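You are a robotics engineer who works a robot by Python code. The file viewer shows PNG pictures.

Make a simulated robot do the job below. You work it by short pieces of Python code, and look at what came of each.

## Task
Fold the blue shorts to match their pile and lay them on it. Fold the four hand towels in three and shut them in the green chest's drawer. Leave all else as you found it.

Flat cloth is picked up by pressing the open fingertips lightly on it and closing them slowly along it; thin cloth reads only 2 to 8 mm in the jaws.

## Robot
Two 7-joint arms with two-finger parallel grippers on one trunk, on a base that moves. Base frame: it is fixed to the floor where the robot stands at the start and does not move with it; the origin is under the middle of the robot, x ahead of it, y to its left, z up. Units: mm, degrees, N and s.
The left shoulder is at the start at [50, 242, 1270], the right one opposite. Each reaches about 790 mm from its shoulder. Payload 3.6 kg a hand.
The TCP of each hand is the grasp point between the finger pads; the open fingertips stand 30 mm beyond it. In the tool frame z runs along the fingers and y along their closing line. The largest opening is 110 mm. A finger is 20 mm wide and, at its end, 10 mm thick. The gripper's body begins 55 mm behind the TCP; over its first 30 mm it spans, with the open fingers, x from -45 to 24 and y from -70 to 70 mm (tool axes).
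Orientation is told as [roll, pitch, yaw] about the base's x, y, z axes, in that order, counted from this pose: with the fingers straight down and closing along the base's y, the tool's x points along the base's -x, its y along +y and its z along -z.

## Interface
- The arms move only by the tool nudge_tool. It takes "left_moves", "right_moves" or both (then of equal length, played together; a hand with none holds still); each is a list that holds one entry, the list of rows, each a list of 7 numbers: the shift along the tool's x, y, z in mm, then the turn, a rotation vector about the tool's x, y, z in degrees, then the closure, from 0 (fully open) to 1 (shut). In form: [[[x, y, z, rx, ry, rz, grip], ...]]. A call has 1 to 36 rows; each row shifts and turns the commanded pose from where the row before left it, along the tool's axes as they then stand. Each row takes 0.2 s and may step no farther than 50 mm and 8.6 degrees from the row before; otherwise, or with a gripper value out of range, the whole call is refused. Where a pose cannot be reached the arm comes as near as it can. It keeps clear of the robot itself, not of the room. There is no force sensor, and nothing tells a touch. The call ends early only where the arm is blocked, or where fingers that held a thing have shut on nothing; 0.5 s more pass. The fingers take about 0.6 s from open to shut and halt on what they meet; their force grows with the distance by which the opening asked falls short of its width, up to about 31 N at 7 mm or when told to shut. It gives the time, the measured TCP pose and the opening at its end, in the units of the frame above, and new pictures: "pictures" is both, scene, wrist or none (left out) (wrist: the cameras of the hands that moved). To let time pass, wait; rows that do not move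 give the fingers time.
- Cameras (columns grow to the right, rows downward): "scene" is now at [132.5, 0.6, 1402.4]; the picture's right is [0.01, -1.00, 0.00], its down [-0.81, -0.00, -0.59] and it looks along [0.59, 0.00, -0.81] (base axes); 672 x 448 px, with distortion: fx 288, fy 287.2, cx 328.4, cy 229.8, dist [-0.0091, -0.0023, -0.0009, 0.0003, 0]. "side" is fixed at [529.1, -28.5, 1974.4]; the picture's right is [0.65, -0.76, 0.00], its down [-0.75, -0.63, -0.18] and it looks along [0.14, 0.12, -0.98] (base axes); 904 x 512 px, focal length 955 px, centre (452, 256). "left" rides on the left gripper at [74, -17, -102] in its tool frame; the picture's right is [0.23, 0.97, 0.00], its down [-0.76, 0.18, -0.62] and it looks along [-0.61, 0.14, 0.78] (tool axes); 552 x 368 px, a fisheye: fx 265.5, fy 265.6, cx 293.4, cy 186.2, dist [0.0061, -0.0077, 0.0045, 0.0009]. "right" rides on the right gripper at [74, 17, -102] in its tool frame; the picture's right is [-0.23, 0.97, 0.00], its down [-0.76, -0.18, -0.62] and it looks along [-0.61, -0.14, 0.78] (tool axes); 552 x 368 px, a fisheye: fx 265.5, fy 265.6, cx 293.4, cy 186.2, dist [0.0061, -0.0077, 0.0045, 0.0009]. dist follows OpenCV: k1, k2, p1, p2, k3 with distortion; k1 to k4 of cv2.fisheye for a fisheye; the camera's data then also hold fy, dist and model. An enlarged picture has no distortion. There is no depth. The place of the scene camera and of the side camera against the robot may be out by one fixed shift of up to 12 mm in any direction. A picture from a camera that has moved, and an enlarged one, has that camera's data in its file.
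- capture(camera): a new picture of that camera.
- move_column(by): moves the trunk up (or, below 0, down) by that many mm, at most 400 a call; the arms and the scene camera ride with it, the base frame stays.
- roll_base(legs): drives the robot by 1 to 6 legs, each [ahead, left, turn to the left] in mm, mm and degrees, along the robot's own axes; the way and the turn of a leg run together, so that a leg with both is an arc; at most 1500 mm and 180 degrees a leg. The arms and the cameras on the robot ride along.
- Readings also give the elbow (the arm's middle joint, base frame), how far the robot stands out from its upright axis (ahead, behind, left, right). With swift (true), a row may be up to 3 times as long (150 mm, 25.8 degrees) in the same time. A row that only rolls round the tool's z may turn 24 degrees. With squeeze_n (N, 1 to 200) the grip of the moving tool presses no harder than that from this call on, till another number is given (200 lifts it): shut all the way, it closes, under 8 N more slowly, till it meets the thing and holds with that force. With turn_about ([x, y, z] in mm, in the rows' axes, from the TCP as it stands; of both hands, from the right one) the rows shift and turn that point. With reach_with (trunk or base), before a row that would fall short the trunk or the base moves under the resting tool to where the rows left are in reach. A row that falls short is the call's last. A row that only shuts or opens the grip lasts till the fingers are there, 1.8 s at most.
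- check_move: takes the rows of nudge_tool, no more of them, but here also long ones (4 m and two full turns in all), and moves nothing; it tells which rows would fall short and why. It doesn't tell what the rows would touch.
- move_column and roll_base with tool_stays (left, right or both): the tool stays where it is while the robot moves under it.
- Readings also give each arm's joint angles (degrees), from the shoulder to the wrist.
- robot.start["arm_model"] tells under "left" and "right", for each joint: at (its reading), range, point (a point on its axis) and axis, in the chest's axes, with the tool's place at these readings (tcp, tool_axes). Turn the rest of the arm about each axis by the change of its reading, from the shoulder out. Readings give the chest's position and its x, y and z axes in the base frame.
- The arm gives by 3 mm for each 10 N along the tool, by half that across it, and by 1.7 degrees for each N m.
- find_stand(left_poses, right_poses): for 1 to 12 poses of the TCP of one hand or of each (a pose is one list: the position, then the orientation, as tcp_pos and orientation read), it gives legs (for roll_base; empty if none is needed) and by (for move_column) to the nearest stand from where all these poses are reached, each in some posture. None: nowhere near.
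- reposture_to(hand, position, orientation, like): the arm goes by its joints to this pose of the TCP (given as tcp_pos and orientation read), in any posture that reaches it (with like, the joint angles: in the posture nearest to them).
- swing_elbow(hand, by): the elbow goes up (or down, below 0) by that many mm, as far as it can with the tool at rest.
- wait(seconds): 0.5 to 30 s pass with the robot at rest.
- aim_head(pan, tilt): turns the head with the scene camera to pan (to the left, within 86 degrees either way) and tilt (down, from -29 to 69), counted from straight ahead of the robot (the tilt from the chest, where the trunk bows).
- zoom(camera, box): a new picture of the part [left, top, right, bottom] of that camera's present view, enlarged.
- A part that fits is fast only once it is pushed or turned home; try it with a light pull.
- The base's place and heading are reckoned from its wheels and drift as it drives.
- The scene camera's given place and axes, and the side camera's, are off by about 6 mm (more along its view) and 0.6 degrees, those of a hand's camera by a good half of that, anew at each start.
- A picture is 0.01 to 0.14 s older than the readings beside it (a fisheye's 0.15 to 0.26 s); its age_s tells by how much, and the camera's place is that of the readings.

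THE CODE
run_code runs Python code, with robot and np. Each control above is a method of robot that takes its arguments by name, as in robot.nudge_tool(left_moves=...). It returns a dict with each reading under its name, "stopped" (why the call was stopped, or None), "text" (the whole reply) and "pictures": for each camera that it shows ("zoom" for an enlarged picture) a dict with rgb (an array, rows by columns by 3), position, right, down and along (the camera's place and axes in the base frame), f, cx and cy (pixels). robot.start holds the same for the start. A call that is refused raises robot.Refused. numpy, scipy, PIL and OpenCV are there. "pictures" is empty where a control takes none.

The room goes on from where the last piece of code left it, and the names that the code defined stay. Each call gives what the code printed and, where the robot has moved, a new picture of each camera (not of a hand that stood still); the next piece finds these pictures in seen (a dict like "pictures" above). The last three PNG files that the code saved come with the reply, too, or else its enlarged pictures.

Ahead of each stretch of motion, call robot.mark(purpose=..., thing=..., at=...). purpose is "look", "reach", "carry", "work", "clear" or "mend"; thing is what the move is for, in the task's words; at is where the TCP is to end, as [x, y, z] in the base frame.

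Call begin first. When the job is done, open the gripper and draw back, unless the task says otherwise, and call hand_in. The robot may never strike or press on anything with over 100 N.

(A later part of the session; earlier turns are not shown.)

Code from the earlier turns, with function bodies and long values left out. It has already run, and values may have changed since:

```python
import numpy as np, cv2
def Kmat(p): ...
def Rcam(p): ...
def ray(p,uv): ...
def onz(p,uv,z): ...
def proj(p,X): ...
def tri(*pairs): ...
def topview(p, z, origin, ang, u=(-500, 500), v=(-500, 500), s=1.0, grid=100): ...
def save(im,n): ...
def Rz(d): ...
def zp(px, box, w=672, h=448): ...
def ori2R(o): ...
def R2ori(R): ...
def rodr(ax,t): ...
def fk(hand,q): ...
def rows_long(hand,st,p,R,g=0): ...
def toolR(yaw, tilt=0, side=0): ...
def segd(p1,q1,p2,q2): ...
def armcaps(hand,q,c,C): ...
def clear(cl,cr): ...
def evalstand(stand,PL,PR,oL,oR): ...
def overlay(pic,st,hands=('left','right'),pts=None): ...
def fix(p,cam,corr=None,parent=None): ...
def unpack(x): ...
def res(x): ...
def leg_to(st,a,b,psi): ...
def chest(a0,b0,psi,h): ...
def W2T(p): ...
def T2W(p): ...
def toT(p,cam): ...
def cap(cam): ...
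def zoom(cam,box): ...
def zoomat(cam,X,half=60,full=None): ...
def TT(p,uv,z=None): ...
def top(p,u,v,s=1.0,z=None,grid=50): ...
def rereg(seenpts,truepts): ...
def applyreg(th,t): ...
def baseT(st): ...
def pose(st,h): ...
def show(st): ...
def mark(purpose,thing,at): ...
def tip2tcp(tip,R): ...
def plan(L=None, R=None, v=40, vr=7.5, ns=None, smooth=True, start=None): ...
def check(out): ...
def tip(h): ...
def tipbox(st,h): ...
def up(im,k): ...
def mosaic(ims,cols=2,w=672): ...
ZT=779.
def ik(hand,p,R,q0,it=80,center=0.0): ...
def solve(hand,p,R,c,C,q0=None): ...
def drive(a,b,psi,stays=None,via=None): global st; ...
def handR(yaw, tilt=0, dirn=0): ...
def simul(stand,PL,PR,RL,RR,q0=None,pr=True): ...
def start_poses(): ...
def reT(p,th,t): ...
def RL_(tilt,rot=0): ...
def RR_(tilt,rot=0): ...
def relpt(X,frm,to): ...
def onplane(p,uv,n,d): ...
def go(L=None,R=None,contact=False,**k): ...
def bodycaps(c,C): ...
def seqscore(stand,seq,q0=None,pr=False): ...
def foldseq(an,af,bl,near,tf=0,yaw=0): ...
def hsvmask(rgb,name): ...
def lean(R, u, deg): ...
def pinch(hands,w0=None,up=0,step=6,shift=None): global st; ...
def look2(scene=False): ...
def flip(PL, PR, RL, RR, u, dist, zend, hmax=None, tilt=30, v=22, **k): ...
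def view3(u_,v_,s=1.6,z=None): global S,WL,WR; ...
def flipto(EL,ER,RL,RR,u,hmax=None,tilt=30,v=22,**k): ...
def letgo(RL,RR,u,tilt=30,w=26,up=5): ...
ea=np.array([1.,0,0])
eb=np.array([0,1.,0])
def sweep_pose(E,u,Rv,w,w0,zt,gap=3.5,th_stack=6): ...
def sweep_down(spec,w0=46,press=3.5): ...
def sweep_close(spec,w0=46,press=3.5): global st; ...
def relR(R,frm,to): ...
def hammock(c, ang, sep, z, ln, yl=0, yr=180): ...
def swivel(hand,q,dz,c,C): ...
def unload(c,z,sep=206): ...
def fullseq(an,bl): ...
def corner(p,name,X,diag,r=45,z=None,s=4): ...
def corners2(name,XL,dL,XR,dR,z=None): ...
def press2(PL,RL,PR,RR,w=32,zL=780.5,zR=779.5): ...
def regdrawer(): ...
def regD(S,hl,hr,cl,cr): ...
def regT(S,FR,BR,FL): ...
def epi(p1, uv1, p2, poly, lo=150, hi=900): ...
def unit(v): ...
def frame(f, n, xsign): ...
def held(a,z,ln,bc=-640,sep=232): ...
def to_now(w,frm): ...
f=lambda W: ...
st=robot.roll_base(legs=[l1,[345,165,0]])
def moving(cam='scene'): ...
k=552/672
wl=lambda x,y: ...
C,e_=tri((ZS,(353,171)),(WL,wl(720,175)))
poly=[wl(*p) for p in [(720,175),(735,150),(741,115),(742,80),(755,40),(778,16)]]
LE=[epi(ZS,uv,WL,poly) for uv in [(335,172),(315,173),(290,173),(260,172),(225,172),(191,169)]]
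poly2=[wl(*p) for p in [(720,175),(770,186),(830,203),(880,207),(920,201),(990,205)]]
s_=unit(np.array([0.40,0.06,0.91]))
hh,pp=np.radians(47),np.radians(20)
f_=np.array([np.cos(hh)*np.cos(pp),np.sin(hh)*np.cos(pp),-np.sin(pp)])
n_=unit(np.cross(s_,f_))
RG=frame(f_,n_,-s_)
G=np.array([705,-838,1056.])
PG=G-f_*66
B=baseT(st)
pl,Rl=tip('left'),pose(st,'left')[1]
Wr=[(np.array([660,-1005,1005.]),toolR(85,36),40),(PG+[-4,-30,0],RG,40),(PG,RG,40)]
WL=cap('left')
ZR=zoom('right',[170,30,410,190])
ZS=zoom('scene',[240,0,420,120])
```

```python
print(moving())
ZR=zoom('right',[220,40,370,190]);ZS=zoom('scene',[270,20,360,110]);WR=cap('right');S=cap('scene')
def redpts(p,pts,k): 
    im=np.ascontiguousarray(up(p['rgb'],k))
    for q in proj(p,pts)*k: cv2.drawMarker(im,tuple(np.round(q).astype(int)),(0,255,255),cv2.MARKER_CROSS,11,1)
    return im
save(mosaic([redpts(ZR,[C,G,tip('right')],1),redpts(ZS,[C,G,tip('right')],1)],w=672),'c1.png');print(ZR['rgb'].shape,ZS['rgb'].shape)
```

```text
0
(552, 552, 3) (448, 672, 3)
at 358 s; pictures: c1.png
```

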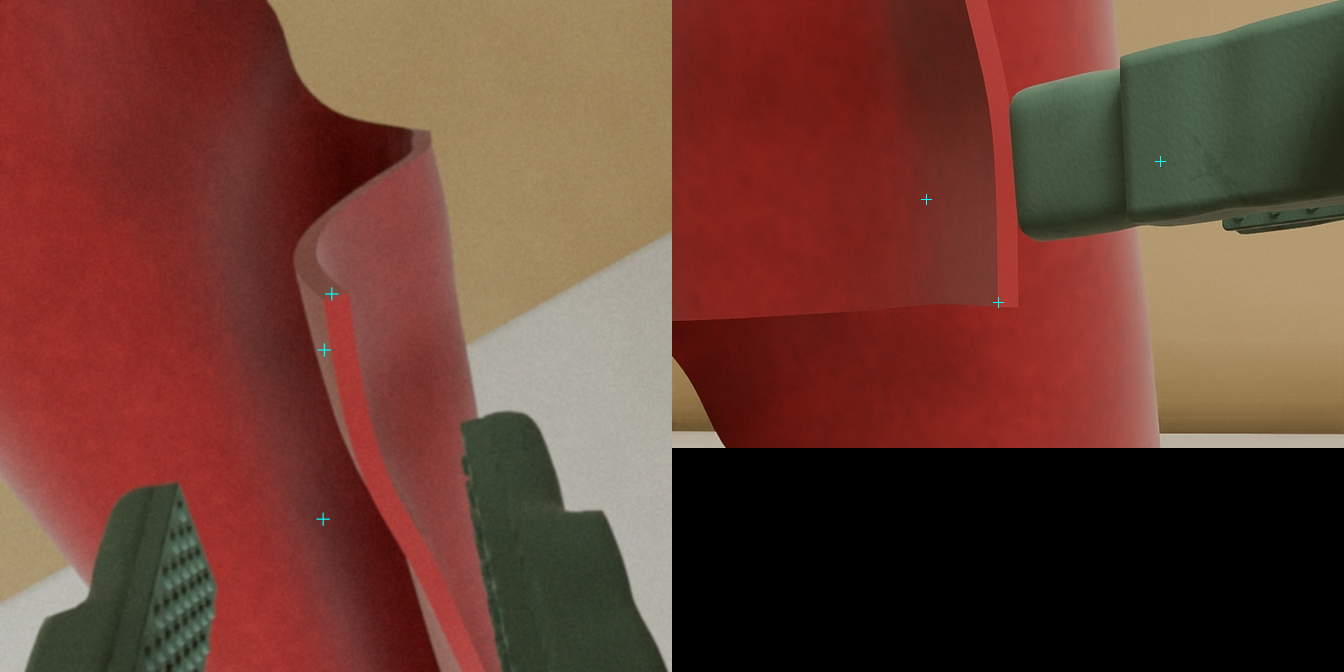

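```python
C2,e_=tri((ZR,(338*552/672,296*552/672)),(ZS,(336,306)));print(C2,e_)
p,R=pose(st,'right');print('tool',R.T@(C2-tip('right')),R.T@(C-tip('right')))
G2=G+(C2-C)*0.6
mark('work','red hand towel',G2-30*f_)
go(R=[(G2,RG,36),(None,None,20),(None,None,0),(None,None,0)],v=14,smooth=False)
ZR=zoom('right',[200,70,390,197]);ZS=zoom('scene',[240,10,400,117]);save(mosaic([ZR['rgb'],ZS['rgb']]),'c1.png')
```

```text
[ 671.8 -855.8 1050. ] [0.0, 0.0]
tool [20.4  7.3 34.7] [19.6  6.  39.2]
8 rows; err {'right': array([ 0.3, -0. , -0. ])} tips {'right': array([ 702.9, -839.3, 1056.9])}
t 360.5 stopped None base [ 158.1 -880.2    0.5] chest z 1039.3
  left [ 743.4 -808.1 1271.5] ori [ 61.9  -0.2 -90. ] w 3.7 elb [ 491. -552. 1255.] q [ 155   21  -88   89  109 -105   11]
  right [ 683.6 -859.9 1066.9] ori [ 35.4 -65.8   9.1] w 3.1 elb [  551. -1279.  1108.] q [124  36 -86 128  62 -59 100]
at 361 s; pictures: scene, right, side, c1.png
```

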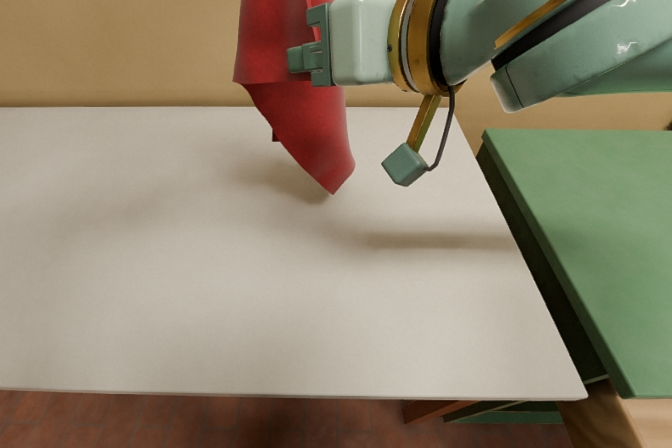

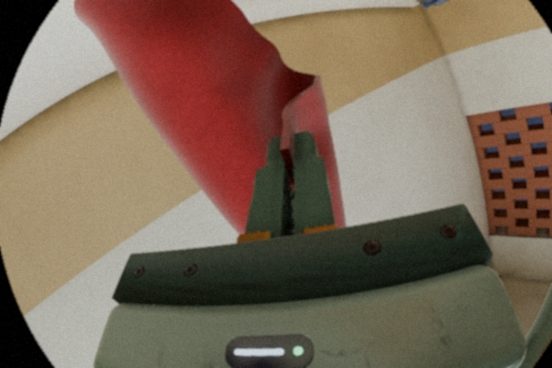

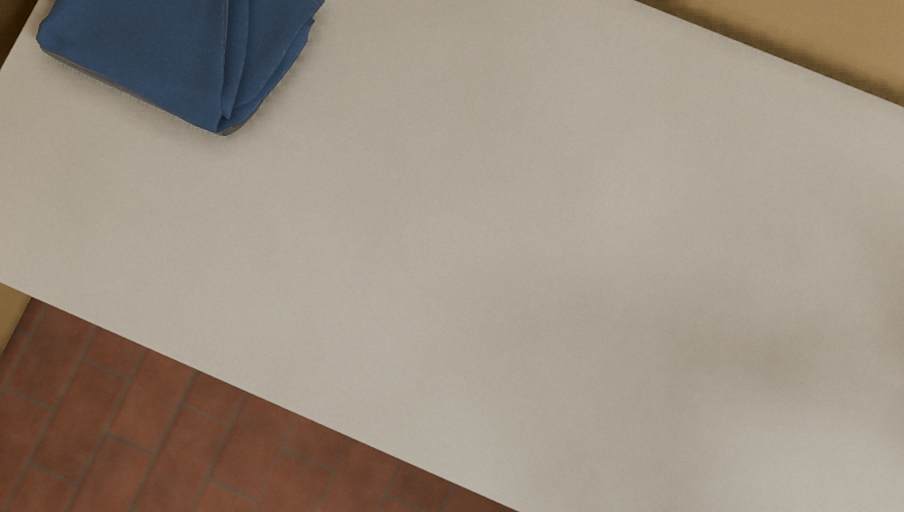

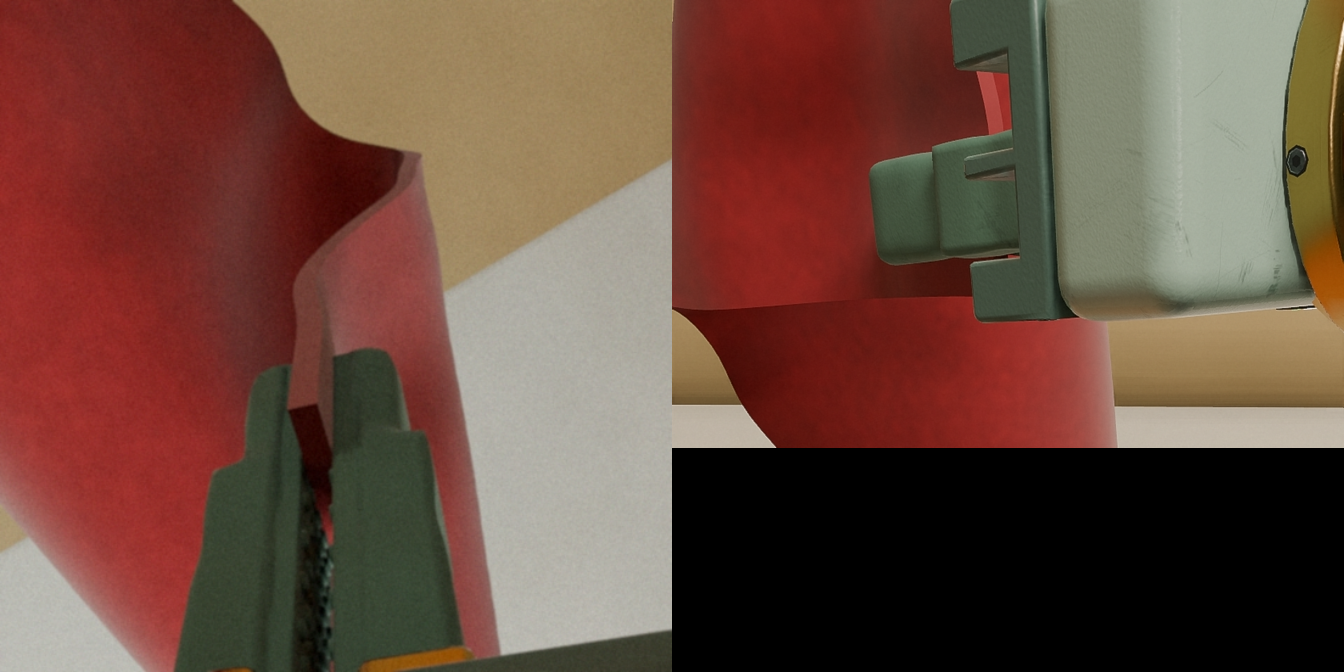

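```python
from scipy.spatial.transform import Rotation as Rot, Slerp
BC=-865
(PL1,RL1),(PR1,RR1)=held(790,1205,62,BC,224)
pl,Rl=tip('left'),pose(st,'left')[1];pr,Rr=tip('right'),pose(st,'right')[1]
sl=Slerp([0,1],Rot.from_matrix([Rr,RR1]));d0=pr-pl;d1=np.array(PR1)-PL1
Wl=[];Wr=[]
for t in (0.25,0.5,0.75,1):
    p=pl+(np.array(PL1)-pl)*t;dd=unit(unit(d0)*(1-t)+unit(d1)*t)*(np.linalg.norm(d0)*(1-t*t)+224*t*t)
    Wl.append((p,RL1,0));Wr.append((p+dd,sl(t).as_matrix(),0))
B=baseT(st);print(seqscore((B[0],B[1],B[2],-230),[(l[0],l[1],r[0],r[1]) for l,r in zip(Wl,Wr)],pr=True))
mark('work','red hand towel',np.array(PR1)-30*RR1[:,2])
go(L=Wl,R=Wr,v=18)
S=cap('scene');ZL=zoom('left',[150,40,390,200]);ZR=zoom('right',[200,40,440,200]);save(mosaic([ZL['rgb'],ZR['rgb']]),'c1.png')
```

```text
0 104 86 [ 153   24  -88   93  107 -103   11] [135  39 -92 126  79 -63  75] [ 493. -537. 1248.] [  520. -1295.  1156.]
0 104 86 [ 151   26  -88   95  105 -102   11] [146  41 -96 120  96 -72  49] [ 495. -523. 1239.] [  493. -1302.  1190.]
0 104 86 [ 150   29  -89   98  103 -101   11] [152  36 -97 109 104 -84  28] [ 496. -509. 1229.] [  484. -1280.  1223.]
0 104 86 [ 148   32  -89  100  101 -100   10] [156  28 -98  99 103 -93  12] [ 496. -496. 1219.] [  487. -1239.  1249.]
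(0, 104, 86, 14, 1156)
16 rows; err {'left': array([-0.6, -0.6,  0.6]), 'right': array([1. , 1.2, 0.7])} tips {'left': array([ 789.4, -753.6, 1205.6]), 'right': array([ 790.9, -975.9, 1205.4])}
t 364.5 stopped None base [ 158.1 -880.2    0.5] chest z 1039.7
  left [ 762.9 -753.6 1219.7] ori [ 62.   -0.2 -89.9] w 3.7 elb [ 497. -496. 1218.] q [ 149   32  -89  101  102 -100   10]
  right [ 764.6 -975.8 1219.8] ori [-61.4   0.2  90. ] w 3.1 elb [  497. -1237.  1239.] q [153  27 -94  98 103 -97  12]
at 365 s; pictures: scene, right, left, side, c1.png
```

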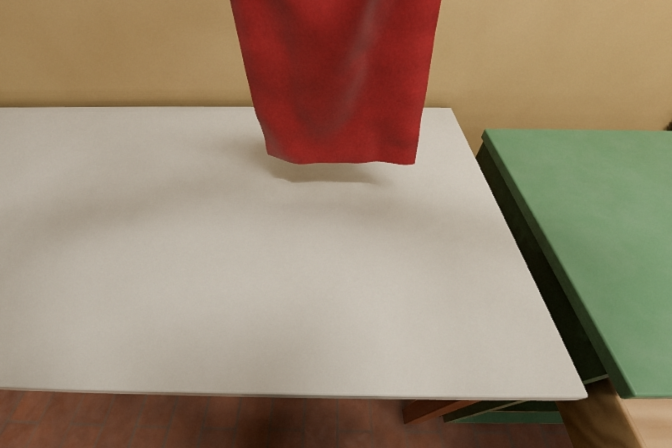

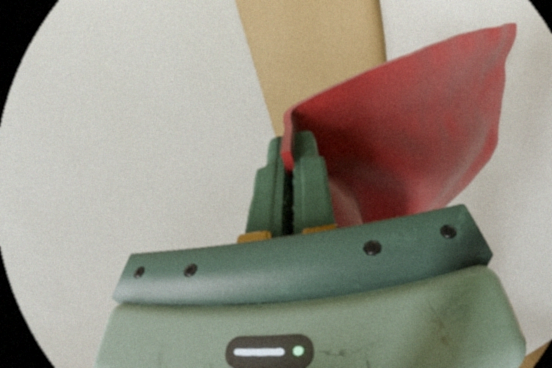

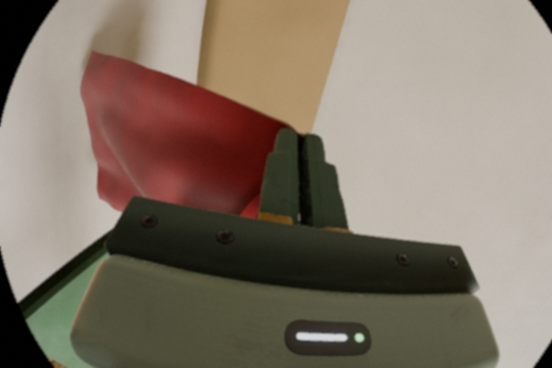

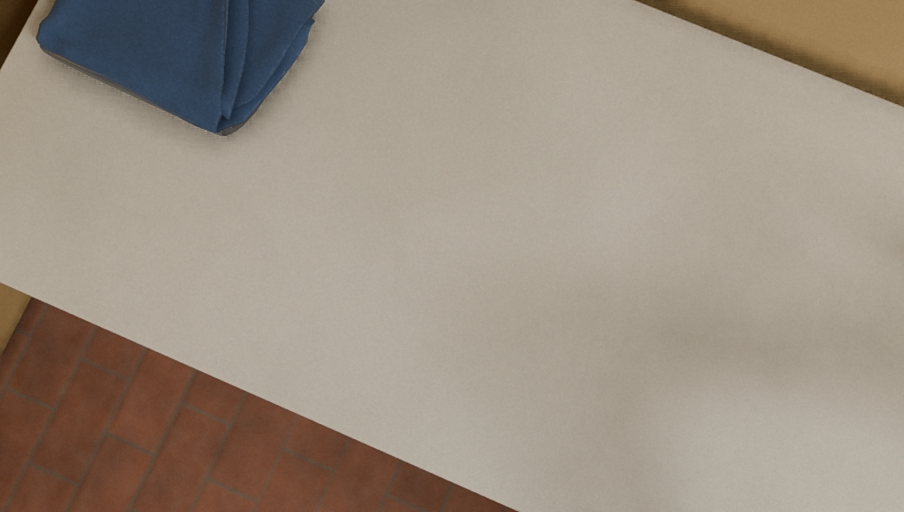

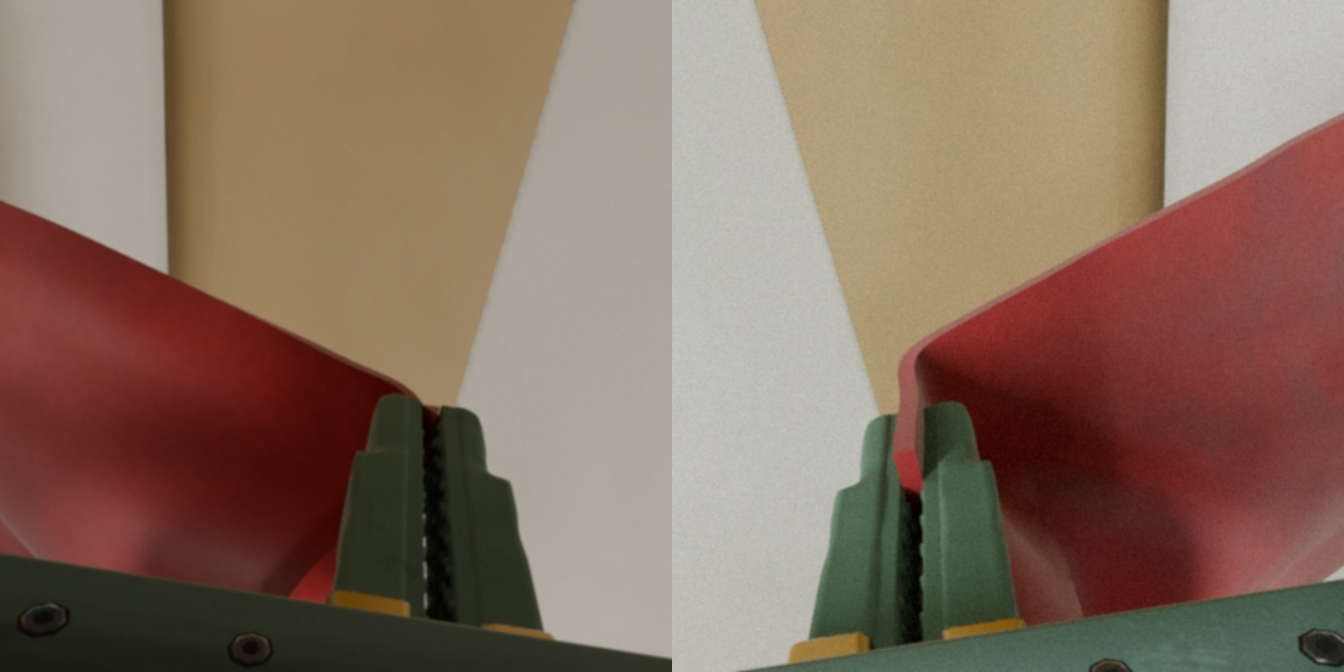

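```python
print(moving())
S=cap('scene');WL=cap('left');WR=cap('right')
ZS=zoom('scene',[200,0,470,200])
save(mosaic([ZS['rgb'],WL['rgb'],WR['rgb']]),'c1.png')
```

```text
0
at 368 s; pictures: c1.png
```

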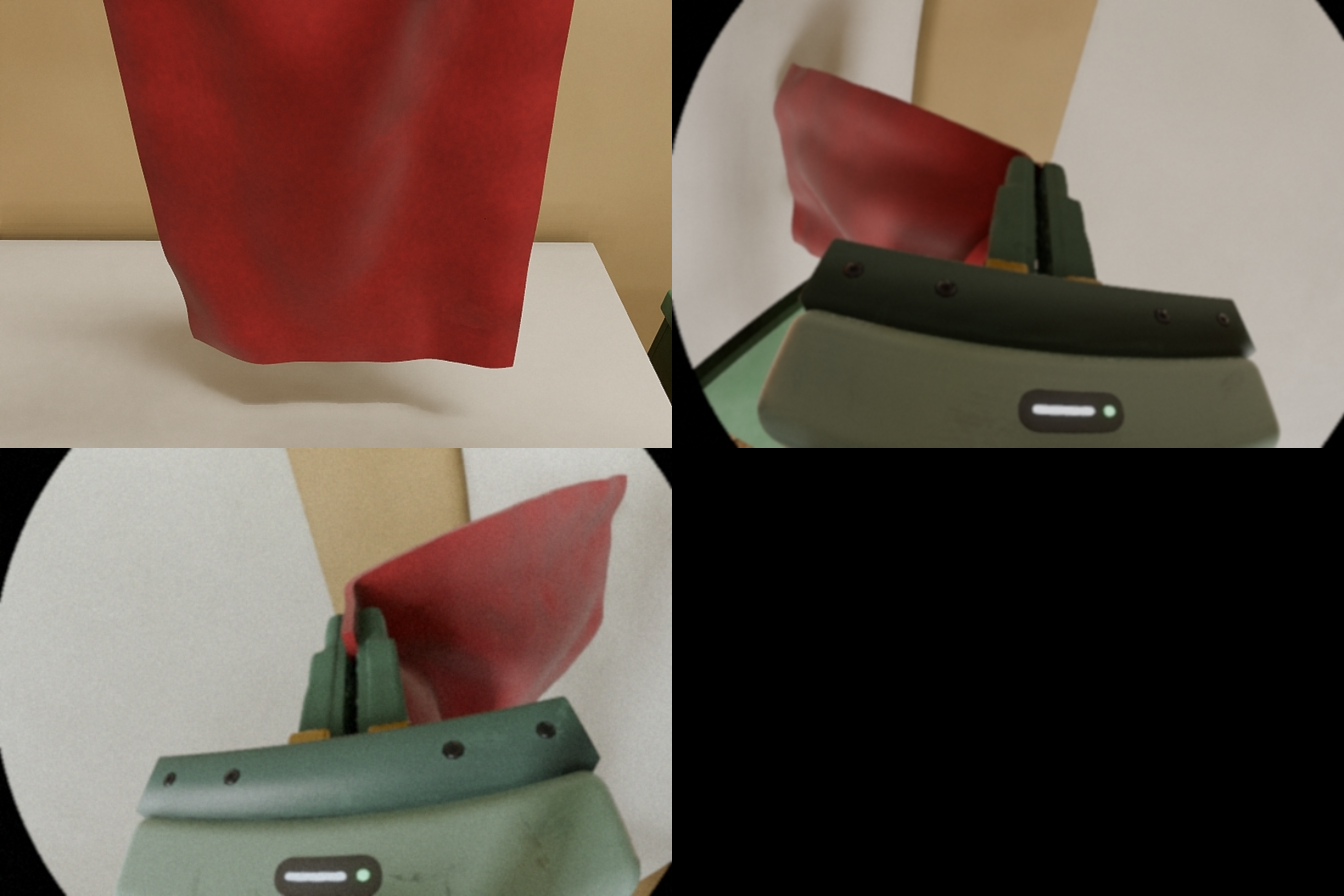

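```python
k=552/672
XL,e1=tri((ZS,(194,337)),(WL,((795-672)*k,65*k)));XR,e2=tri((ZS,(513,366)),(WR,(626*k,(476-448)*k)))
print(XL,e1,np.linalg.norm(XL-tip('left')),XR,e2,np.linalg.norm(XR-tip('right')),np.linalg.norm(XL-XR))
```

```text
[ 833.5 -763.8  853.4] [3.0, 3.0] 355.0868399930013 [  789.3 -1019.8   857.4] [3.1, 3.1] 350.8459645971697 259.831071920236
at 368 s; pictures: none, as the robot has not moved
```

```python
BC=-868
path=[(835,1185,60),(870,1150,56),(846,1129,52),(790,1075,42),(720,1005,28),(650,935,13),(590,872,0)]
H=[held(a,z,ln,BC,238) for a,z,ln in path]
Wl=[(np.array(l[0],float)+[0,0,13],l[1],0) for l,r in H];Wr=[(np.array(r[0],float),r[1],0) for l,r in H]
mark('work','red hand towel',(590,BC-119,902))
go(L=Wl,R=Wr,v=[16,12,12,20,22,22,18])
view3((520,920),(-1070,-670),1.5,z=ZT+3)
ZL=zoom('left',[230,40,400,153]);ZR=zoom('right',[200,60,370,173]);save(mosaic([ZL['rgb'],ZR['rgb']]),'b.png')
```

```text
31 rows; err {'left': array([ 0.7,  0.8, -0.8]), 'right': array([ 1.3,  0.4, -1.4])} tips {'left': array([ 590.7, -748.2,  884.2]), 'right': array([ 591.6, -986.7,  870.6])}
t 374.6 stopped None base [ 158.1 -880.2    0.5] chest z 1040.3
  left [ 590.7 -748.2  914.2] ori [  0.    0.  -90.1] w 3.7 elb [ 528. -467. 1139.] q [ 133   38 -103  125  137  -98   23]
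  right [ 591.3 -986.6  900.6] ori [-0.5  0.2 89.8] w 3.1 elb [  543. -1266.  1150.] q [ 134   33 -107  124  134  -92   24]
at 375 s; pictures: scene, right, left, side, a.png, b.png
```

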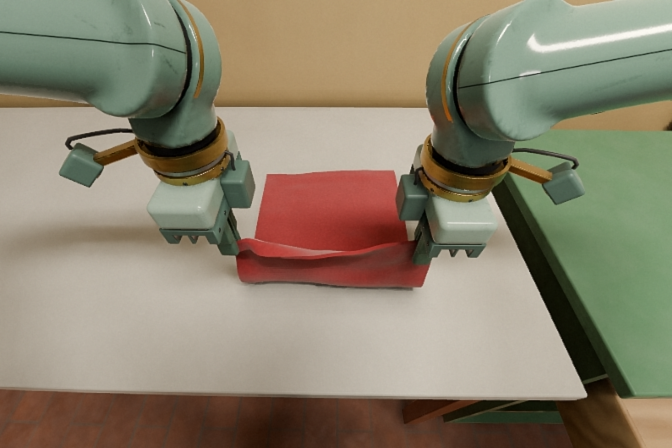

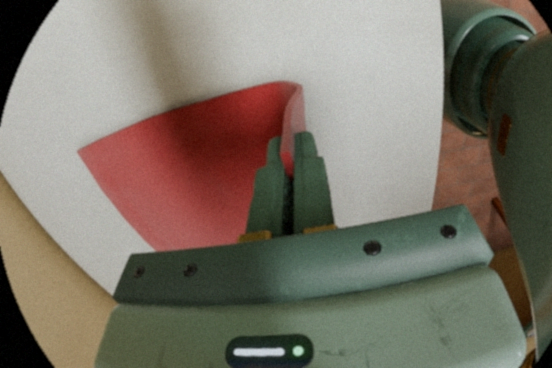

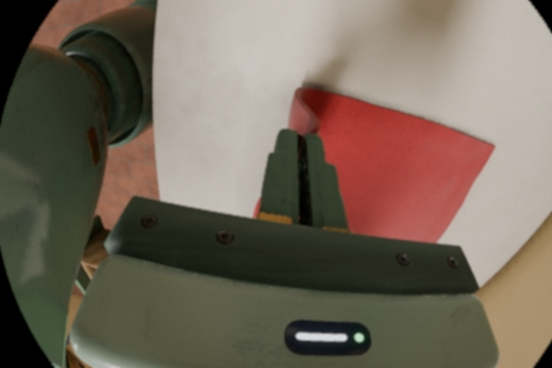

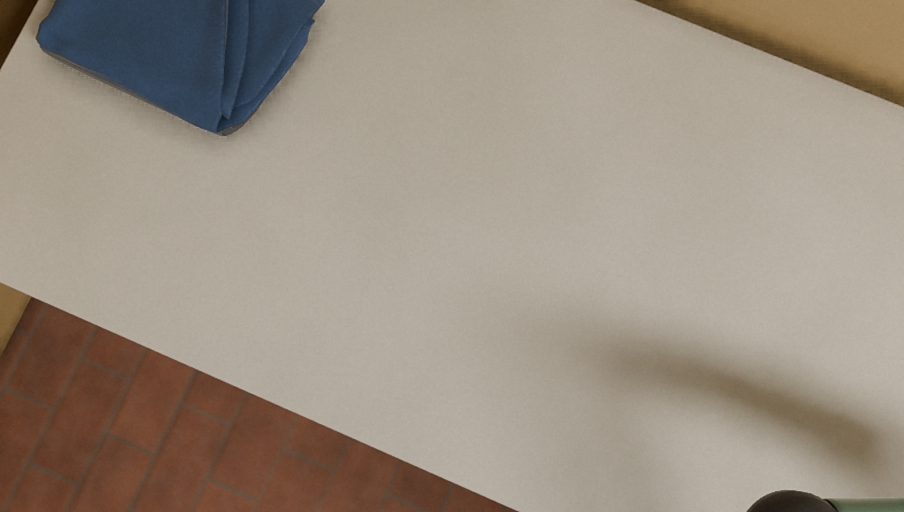

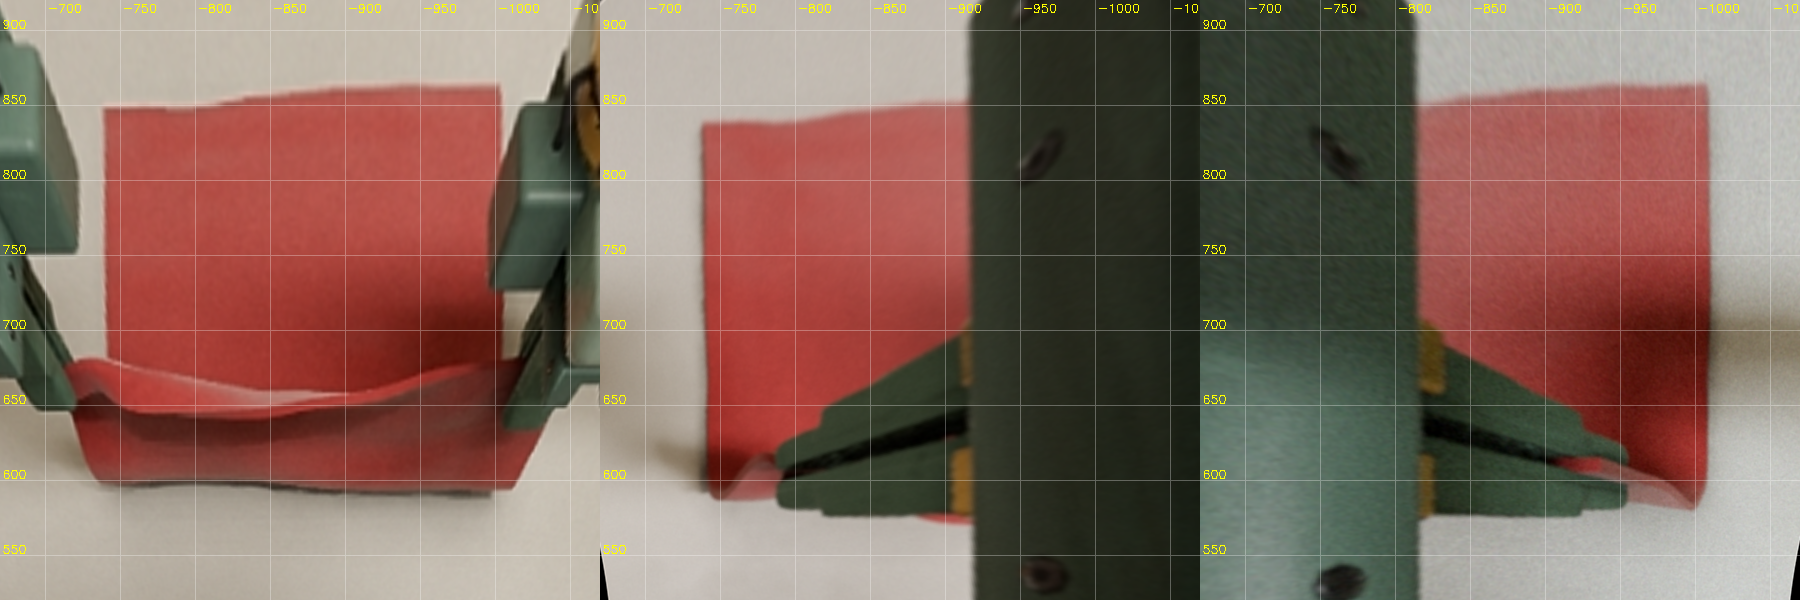

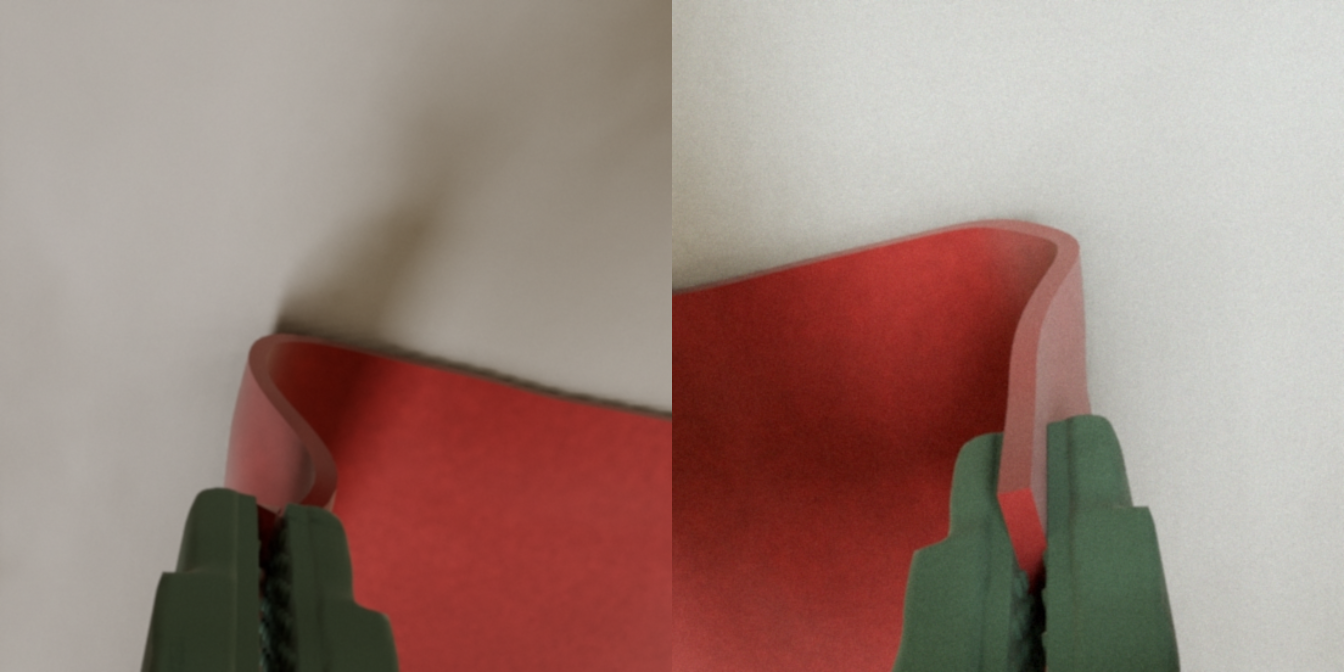

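```python
ZS=zoom('scene',[210,215,330,295]);ZS2=zoom('scene',[340,215,460,295]);save(mosaic([ZS['rgb'],ZS2['rgb']]),'c1.png')
```

```text
at 375 s; pictures: c1.png
```

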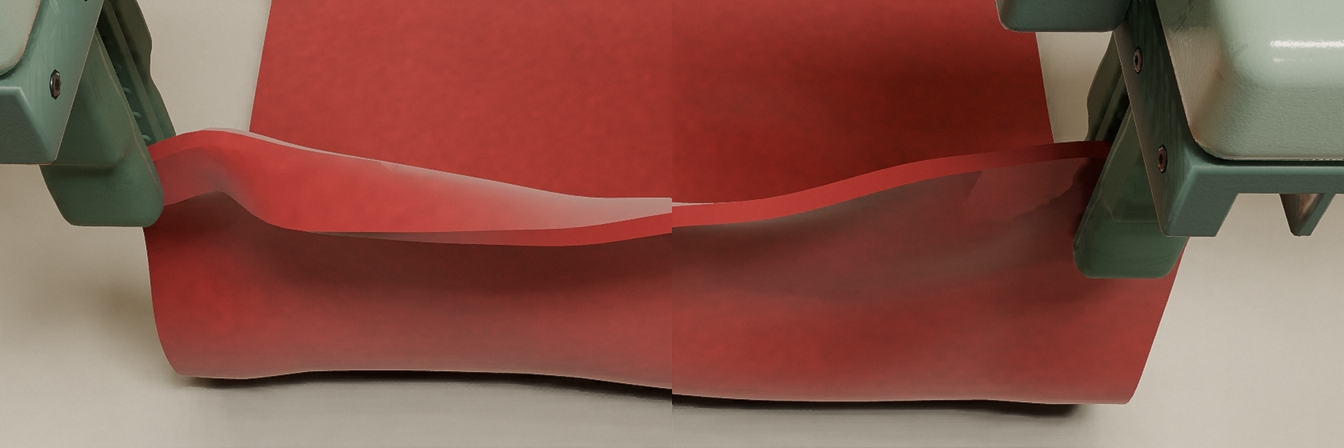

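```python
u=Rz(1)@ea;vv=Rz(1)@eb
RL=toolR(-89);RR=toolR(91)
WLp=[((615,-748,876),lean(RL,-u,4),0),((648,-748,852),lean(RL,-u,12),0),((671,-748,821),lean(RL,-u,21),0),((679,-748,799),lean(RL,-u,27),0)]
WRp=[((625,-987,869),lean(RR,-u,4),0),((658,-987,849),lean(RR,-u,12),0),((681,-987,820),lean(RR,-u,21),0),((688,-987,799),lean(RR,-u,27),0)]
f=lambda W:[(np.array(p,float),R,w) for p,R,w in W]
mark('work','red hand towel',(692,-748,826))
go(L=f(WLp),R=f(WRp),v=[14,18,18,14])
view3((520,920),(-1070,-670),1.5,z=ZT+6)
ZL=zoom('left',[210,70,400,197]);ZR=zoom('right',[200,70,390,197]);ZS=zoom('scene',[200,150,460,323]);save(mosaic([ZL['rgb'],ZR['rgb'],ZS['rgb']],cols=3,w=560),'b.png')
```

```text
11 rows; err {'left': array([0.9, 0.3, 0.2]), 'right': array([-0.3,  0.3, -0.8])} tips {'left': array([ 679.9, -747.6,  799.2]), 'right': array([ 687.7, -986.5,  798.1])}
t 377.9 stopped None base [ 158.1 -880.2    0.5] chest z 1040.3
  left [ 693.5 -747.5  825.9] ori [-27.    0.3 -88.9] w 3.7 elb [ 584. -542. 1059.] q [ 114   23 -108   77  158 -114   -1]
  right [ 701.3 -986.5  824.9] ori [26.9 -0.5 91.1] w 3.1 elb [  594. -1192.  1063.] q [ 115   18 -110   73  160 -113   -4]
at 378 s; pictures: scene, right, left, side, a.png, b.png
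```

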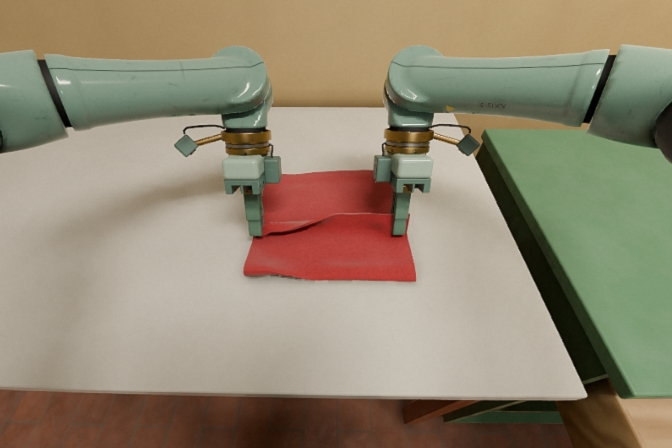

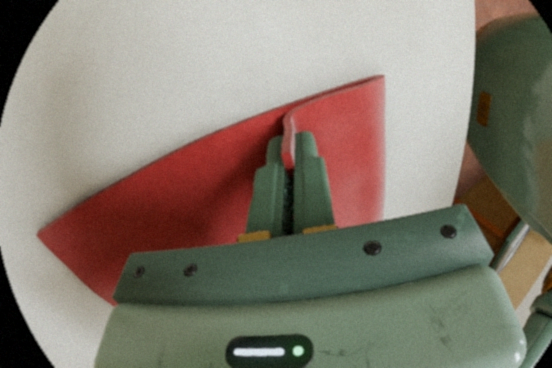

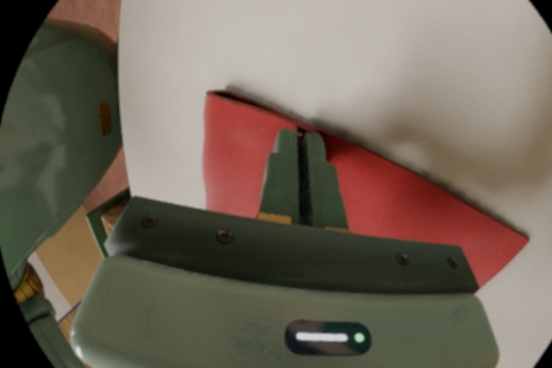

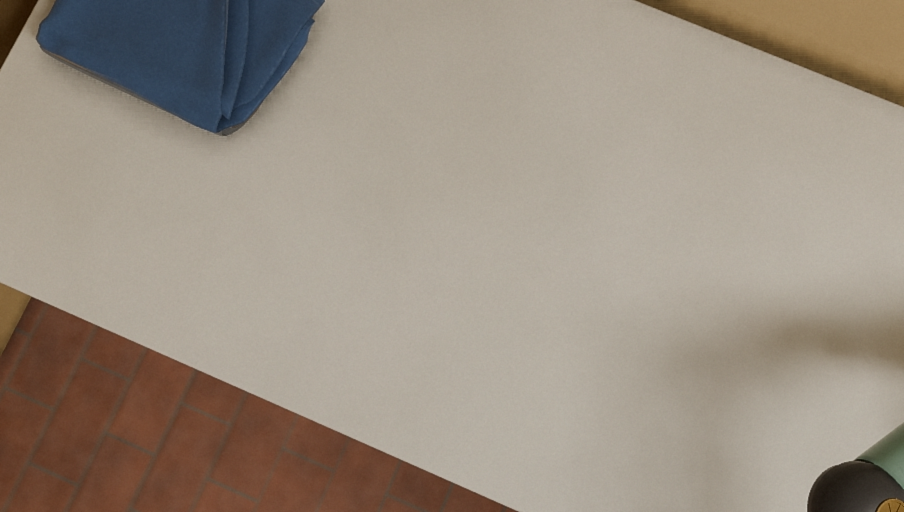

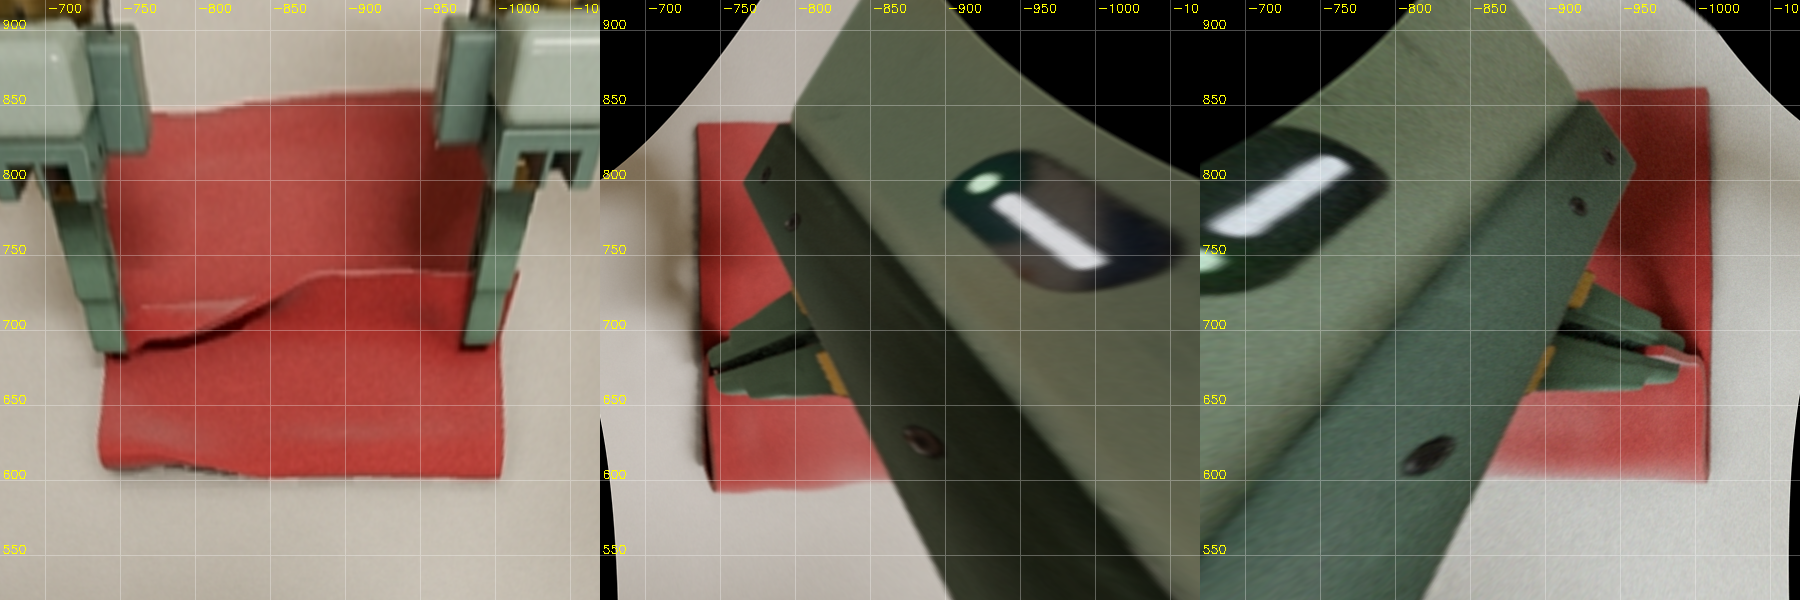

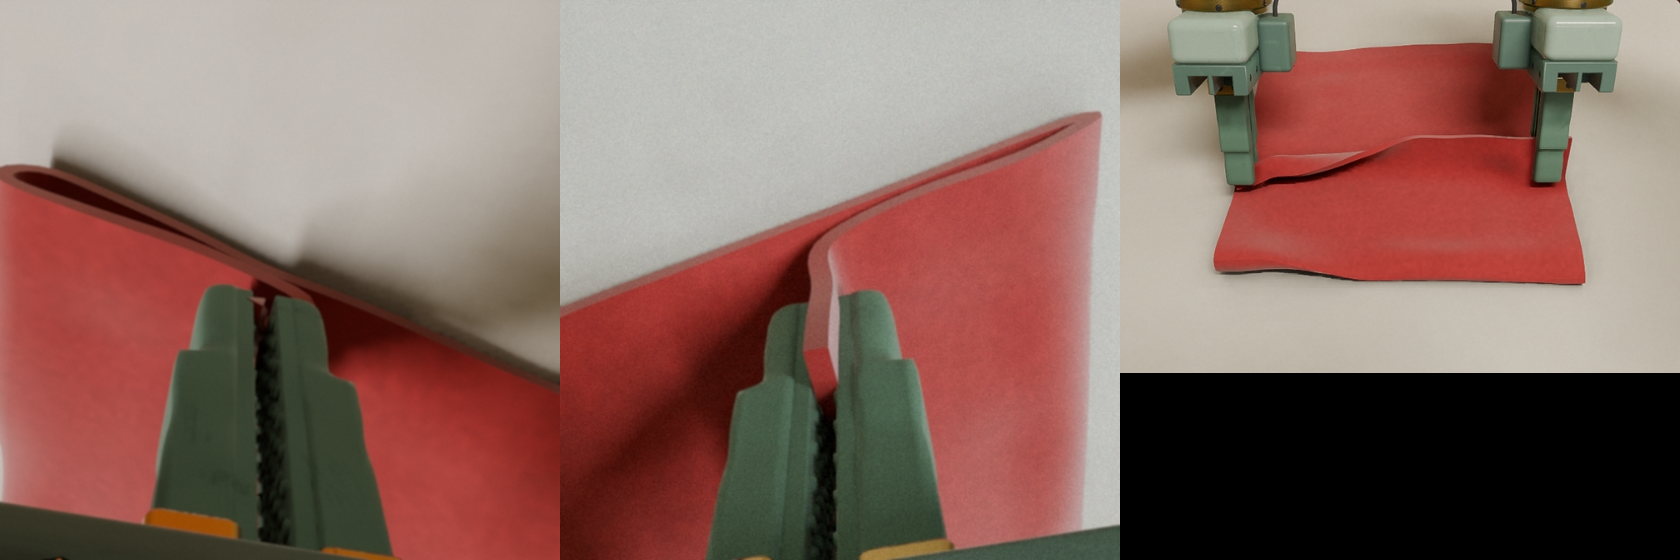

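```python
PL=tip('left');PR=tip('right')
FL=np.array([846,-738,0])-19.5*u-19.5*vv;FR=np.array([862,-1008,0])-19.5*u+19.5*vv
Wl=[(PL+u*8+[0,-3,1],lean(RL,-u,24),22),(PL+u*50+[0,-6,2],lean(RL,-u,12),26),(PL+u*100+[0,-8,22],lean(RL,-u,4),32),(np.r_[FL[:2],817],RL,32)]
Wr=[(PR+u*8+[0,0,3],lean(RR,-u,24),26),(PR+u*48+[0,0,7],lean(RR,-u,14),30),(PR+u*100+[0,0,22],lean(RR,-u,5),32),(np.r_[FR[:2],817],RR,32)]
mark('clear','red hand towel',(*FL[:2],847))
go(L=Wl,R=Wr,v=[6,13,25,22],ns=[2,0,0,0])
cl,cr=corners2('red',(846,-738),(1,1),(862,-1008),(1,-1))
view3((520,920),(-1070,-670),1.5,z=ZT+6)
ZS=zoom('scene',[200,150,460,323]);save(ZS['rgb'],'b.png')
```

```text
12 rows; err {'left': array([-1. , -0.2,  0.2]), 'right': array([-0.4, -0.2, -0.3])} tips {'left': array([ 825.9, -758.2,  817.2]), 'right': array([ 841.6, -989.3,  816.7])}
t 380.9 stopped None base [ 158.  -880.2    0.5] chest z 1039.8
  left [ 825.8 -758.   847.2] ori [  0.1  -0.3 -89. ] w 32.5 elb [ 594. -583. 1060.] q [ 114   15 -101   59  132 -102  -15]
  right [ 841.8 -989.   846.7] ori [ 0.4  0.4 91.2] w 31.9 elb [  601. -1146.  1060.] q [ 114   10 -104   50  135 -102  -21]
corners [ 843.8 -736.8] [  860.  -1008.5]
at 381 s; pictures: scene, right, left, side, a.png, b.png
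```

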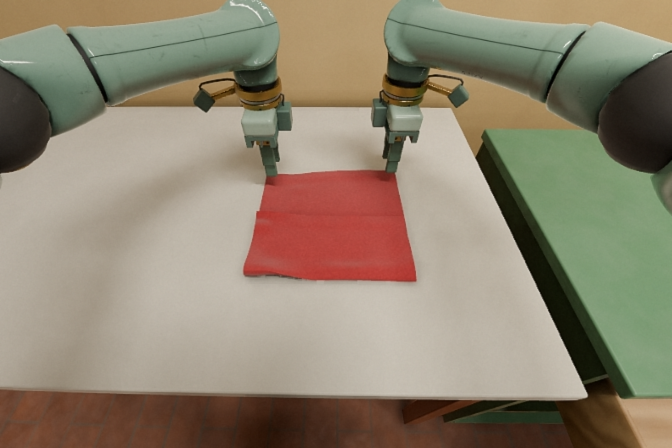

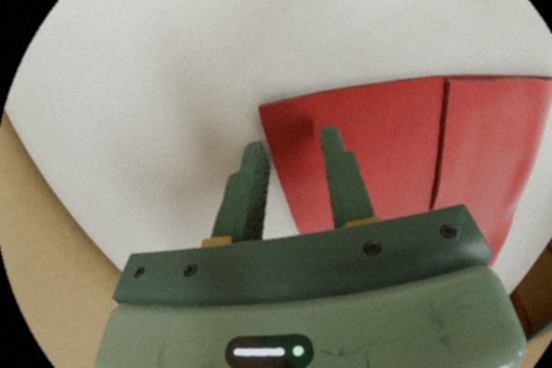

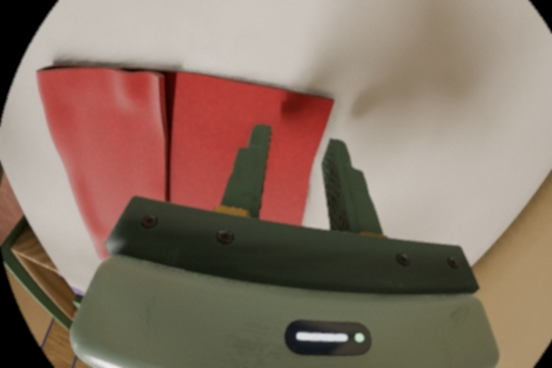

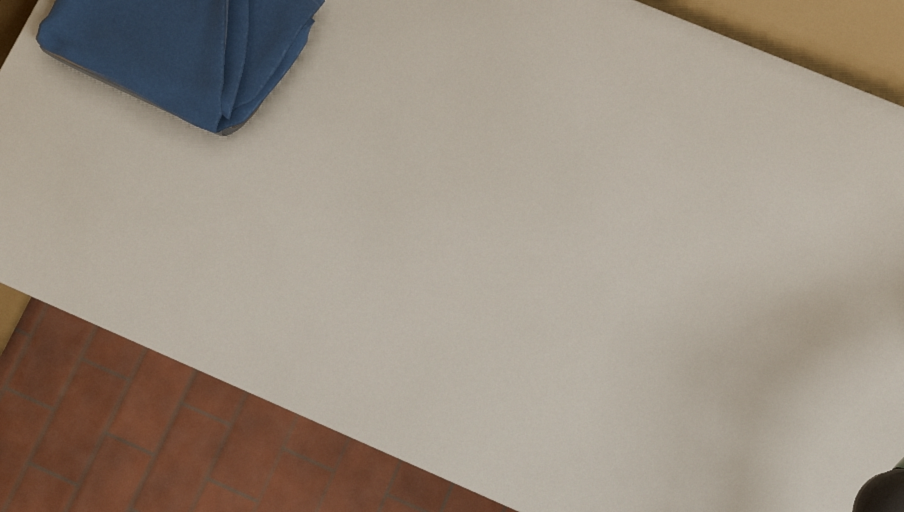

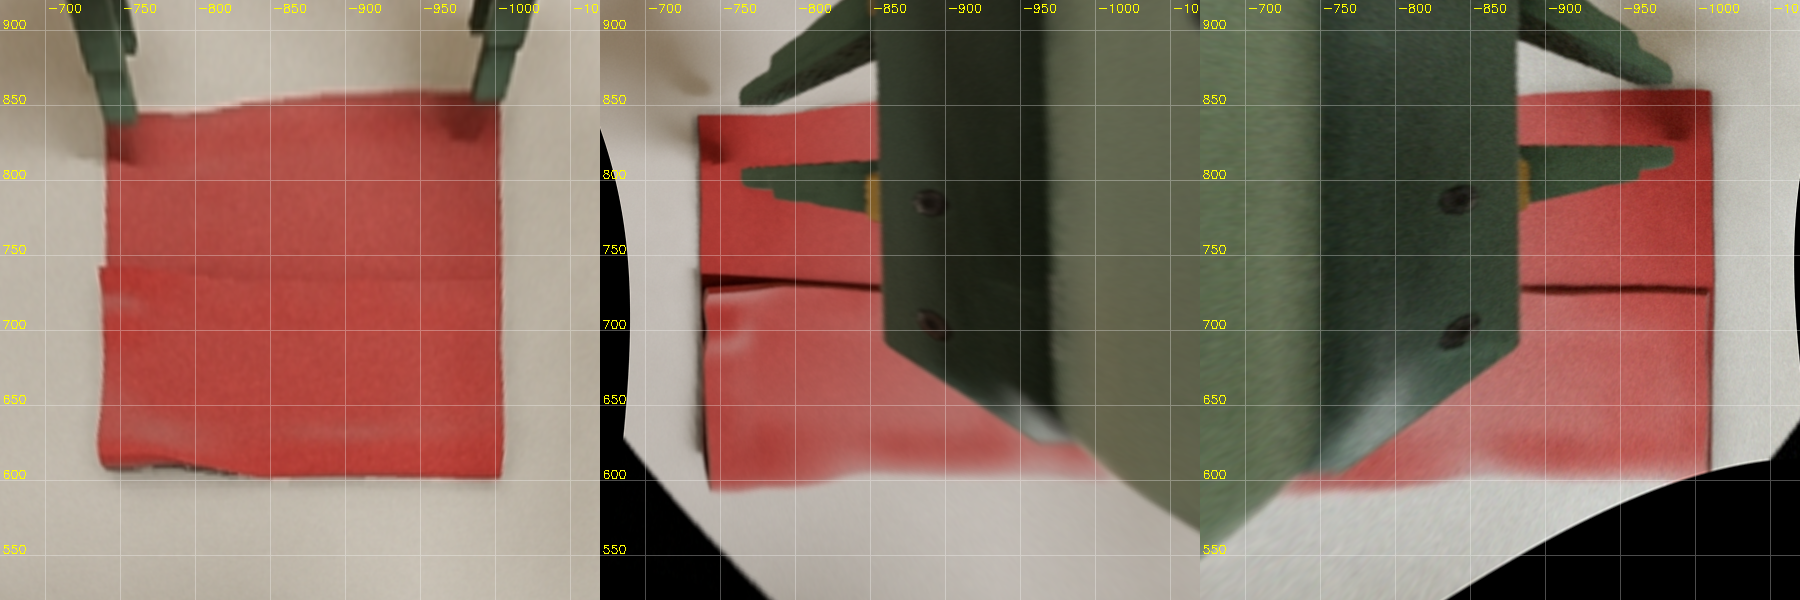

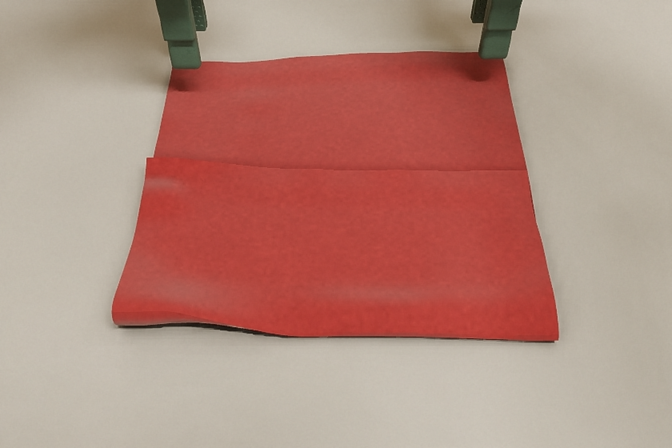

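```python
u=-(Rz(1)@ea);vv=Rz(1)@eb
PL=(np.r_[cl,0]+19.5*u-19.5*vv)[:2];PR=(np.r_[cr,0]+19.5*u+19.5*vv)[:2];print(PL,PR)
mark('reach','red hand towel',(*PL,811))
press2(PL,RL,PR,RR)
mark('work','red hand towel',(*PL,811))
pinch(['left','right'],shift=u*12,step=5)
look2();save(top(cap('scene'),(540,900),(-1070,-670),1.5,z=ZT+6),'t.png')
```

```text
[ 824.6 -756.6] [ 840.2 -989.3]
4 rows; err {'left': array([ 0.4, -0.2,  2. ]), 'right': array([0.3, 0.6, 3.5])} tips {'left': array([ 825. , -756.7,  782.5]), 'right': array([ 840.6, -988.7,  783. ])}
t 382.2 stopped None base [ 158.1 -880.2    0.5] chest z 1040.0
  left [ 825.  -756.8  812.5] ori [ -0.    0.2 -89. ] w 31.6 elb [ 596. -584. 1040.] q [ 110   15 -101   59  127  -98  -16]
  right [ 840.5 -988.8  813. ] ori [-0.2 -0.1 91.2] w 31.9 elb [  602. -1149.  1041.] q [ 111   10 -104   51  130  -97  -22]
press {'left': array([-0.4,  0.4, -2.3]), 'right': array([-1. , -0.9, -4.3])} w {'left': 8.1, 'right': 8.4} tips {'left': array([ 813.1, -757.2,  782.8]), 'right': array([ 829.5, -988.3,  783.8])} None
at 384 s; pictures: scene, right, left, side, a.png, t.png
```

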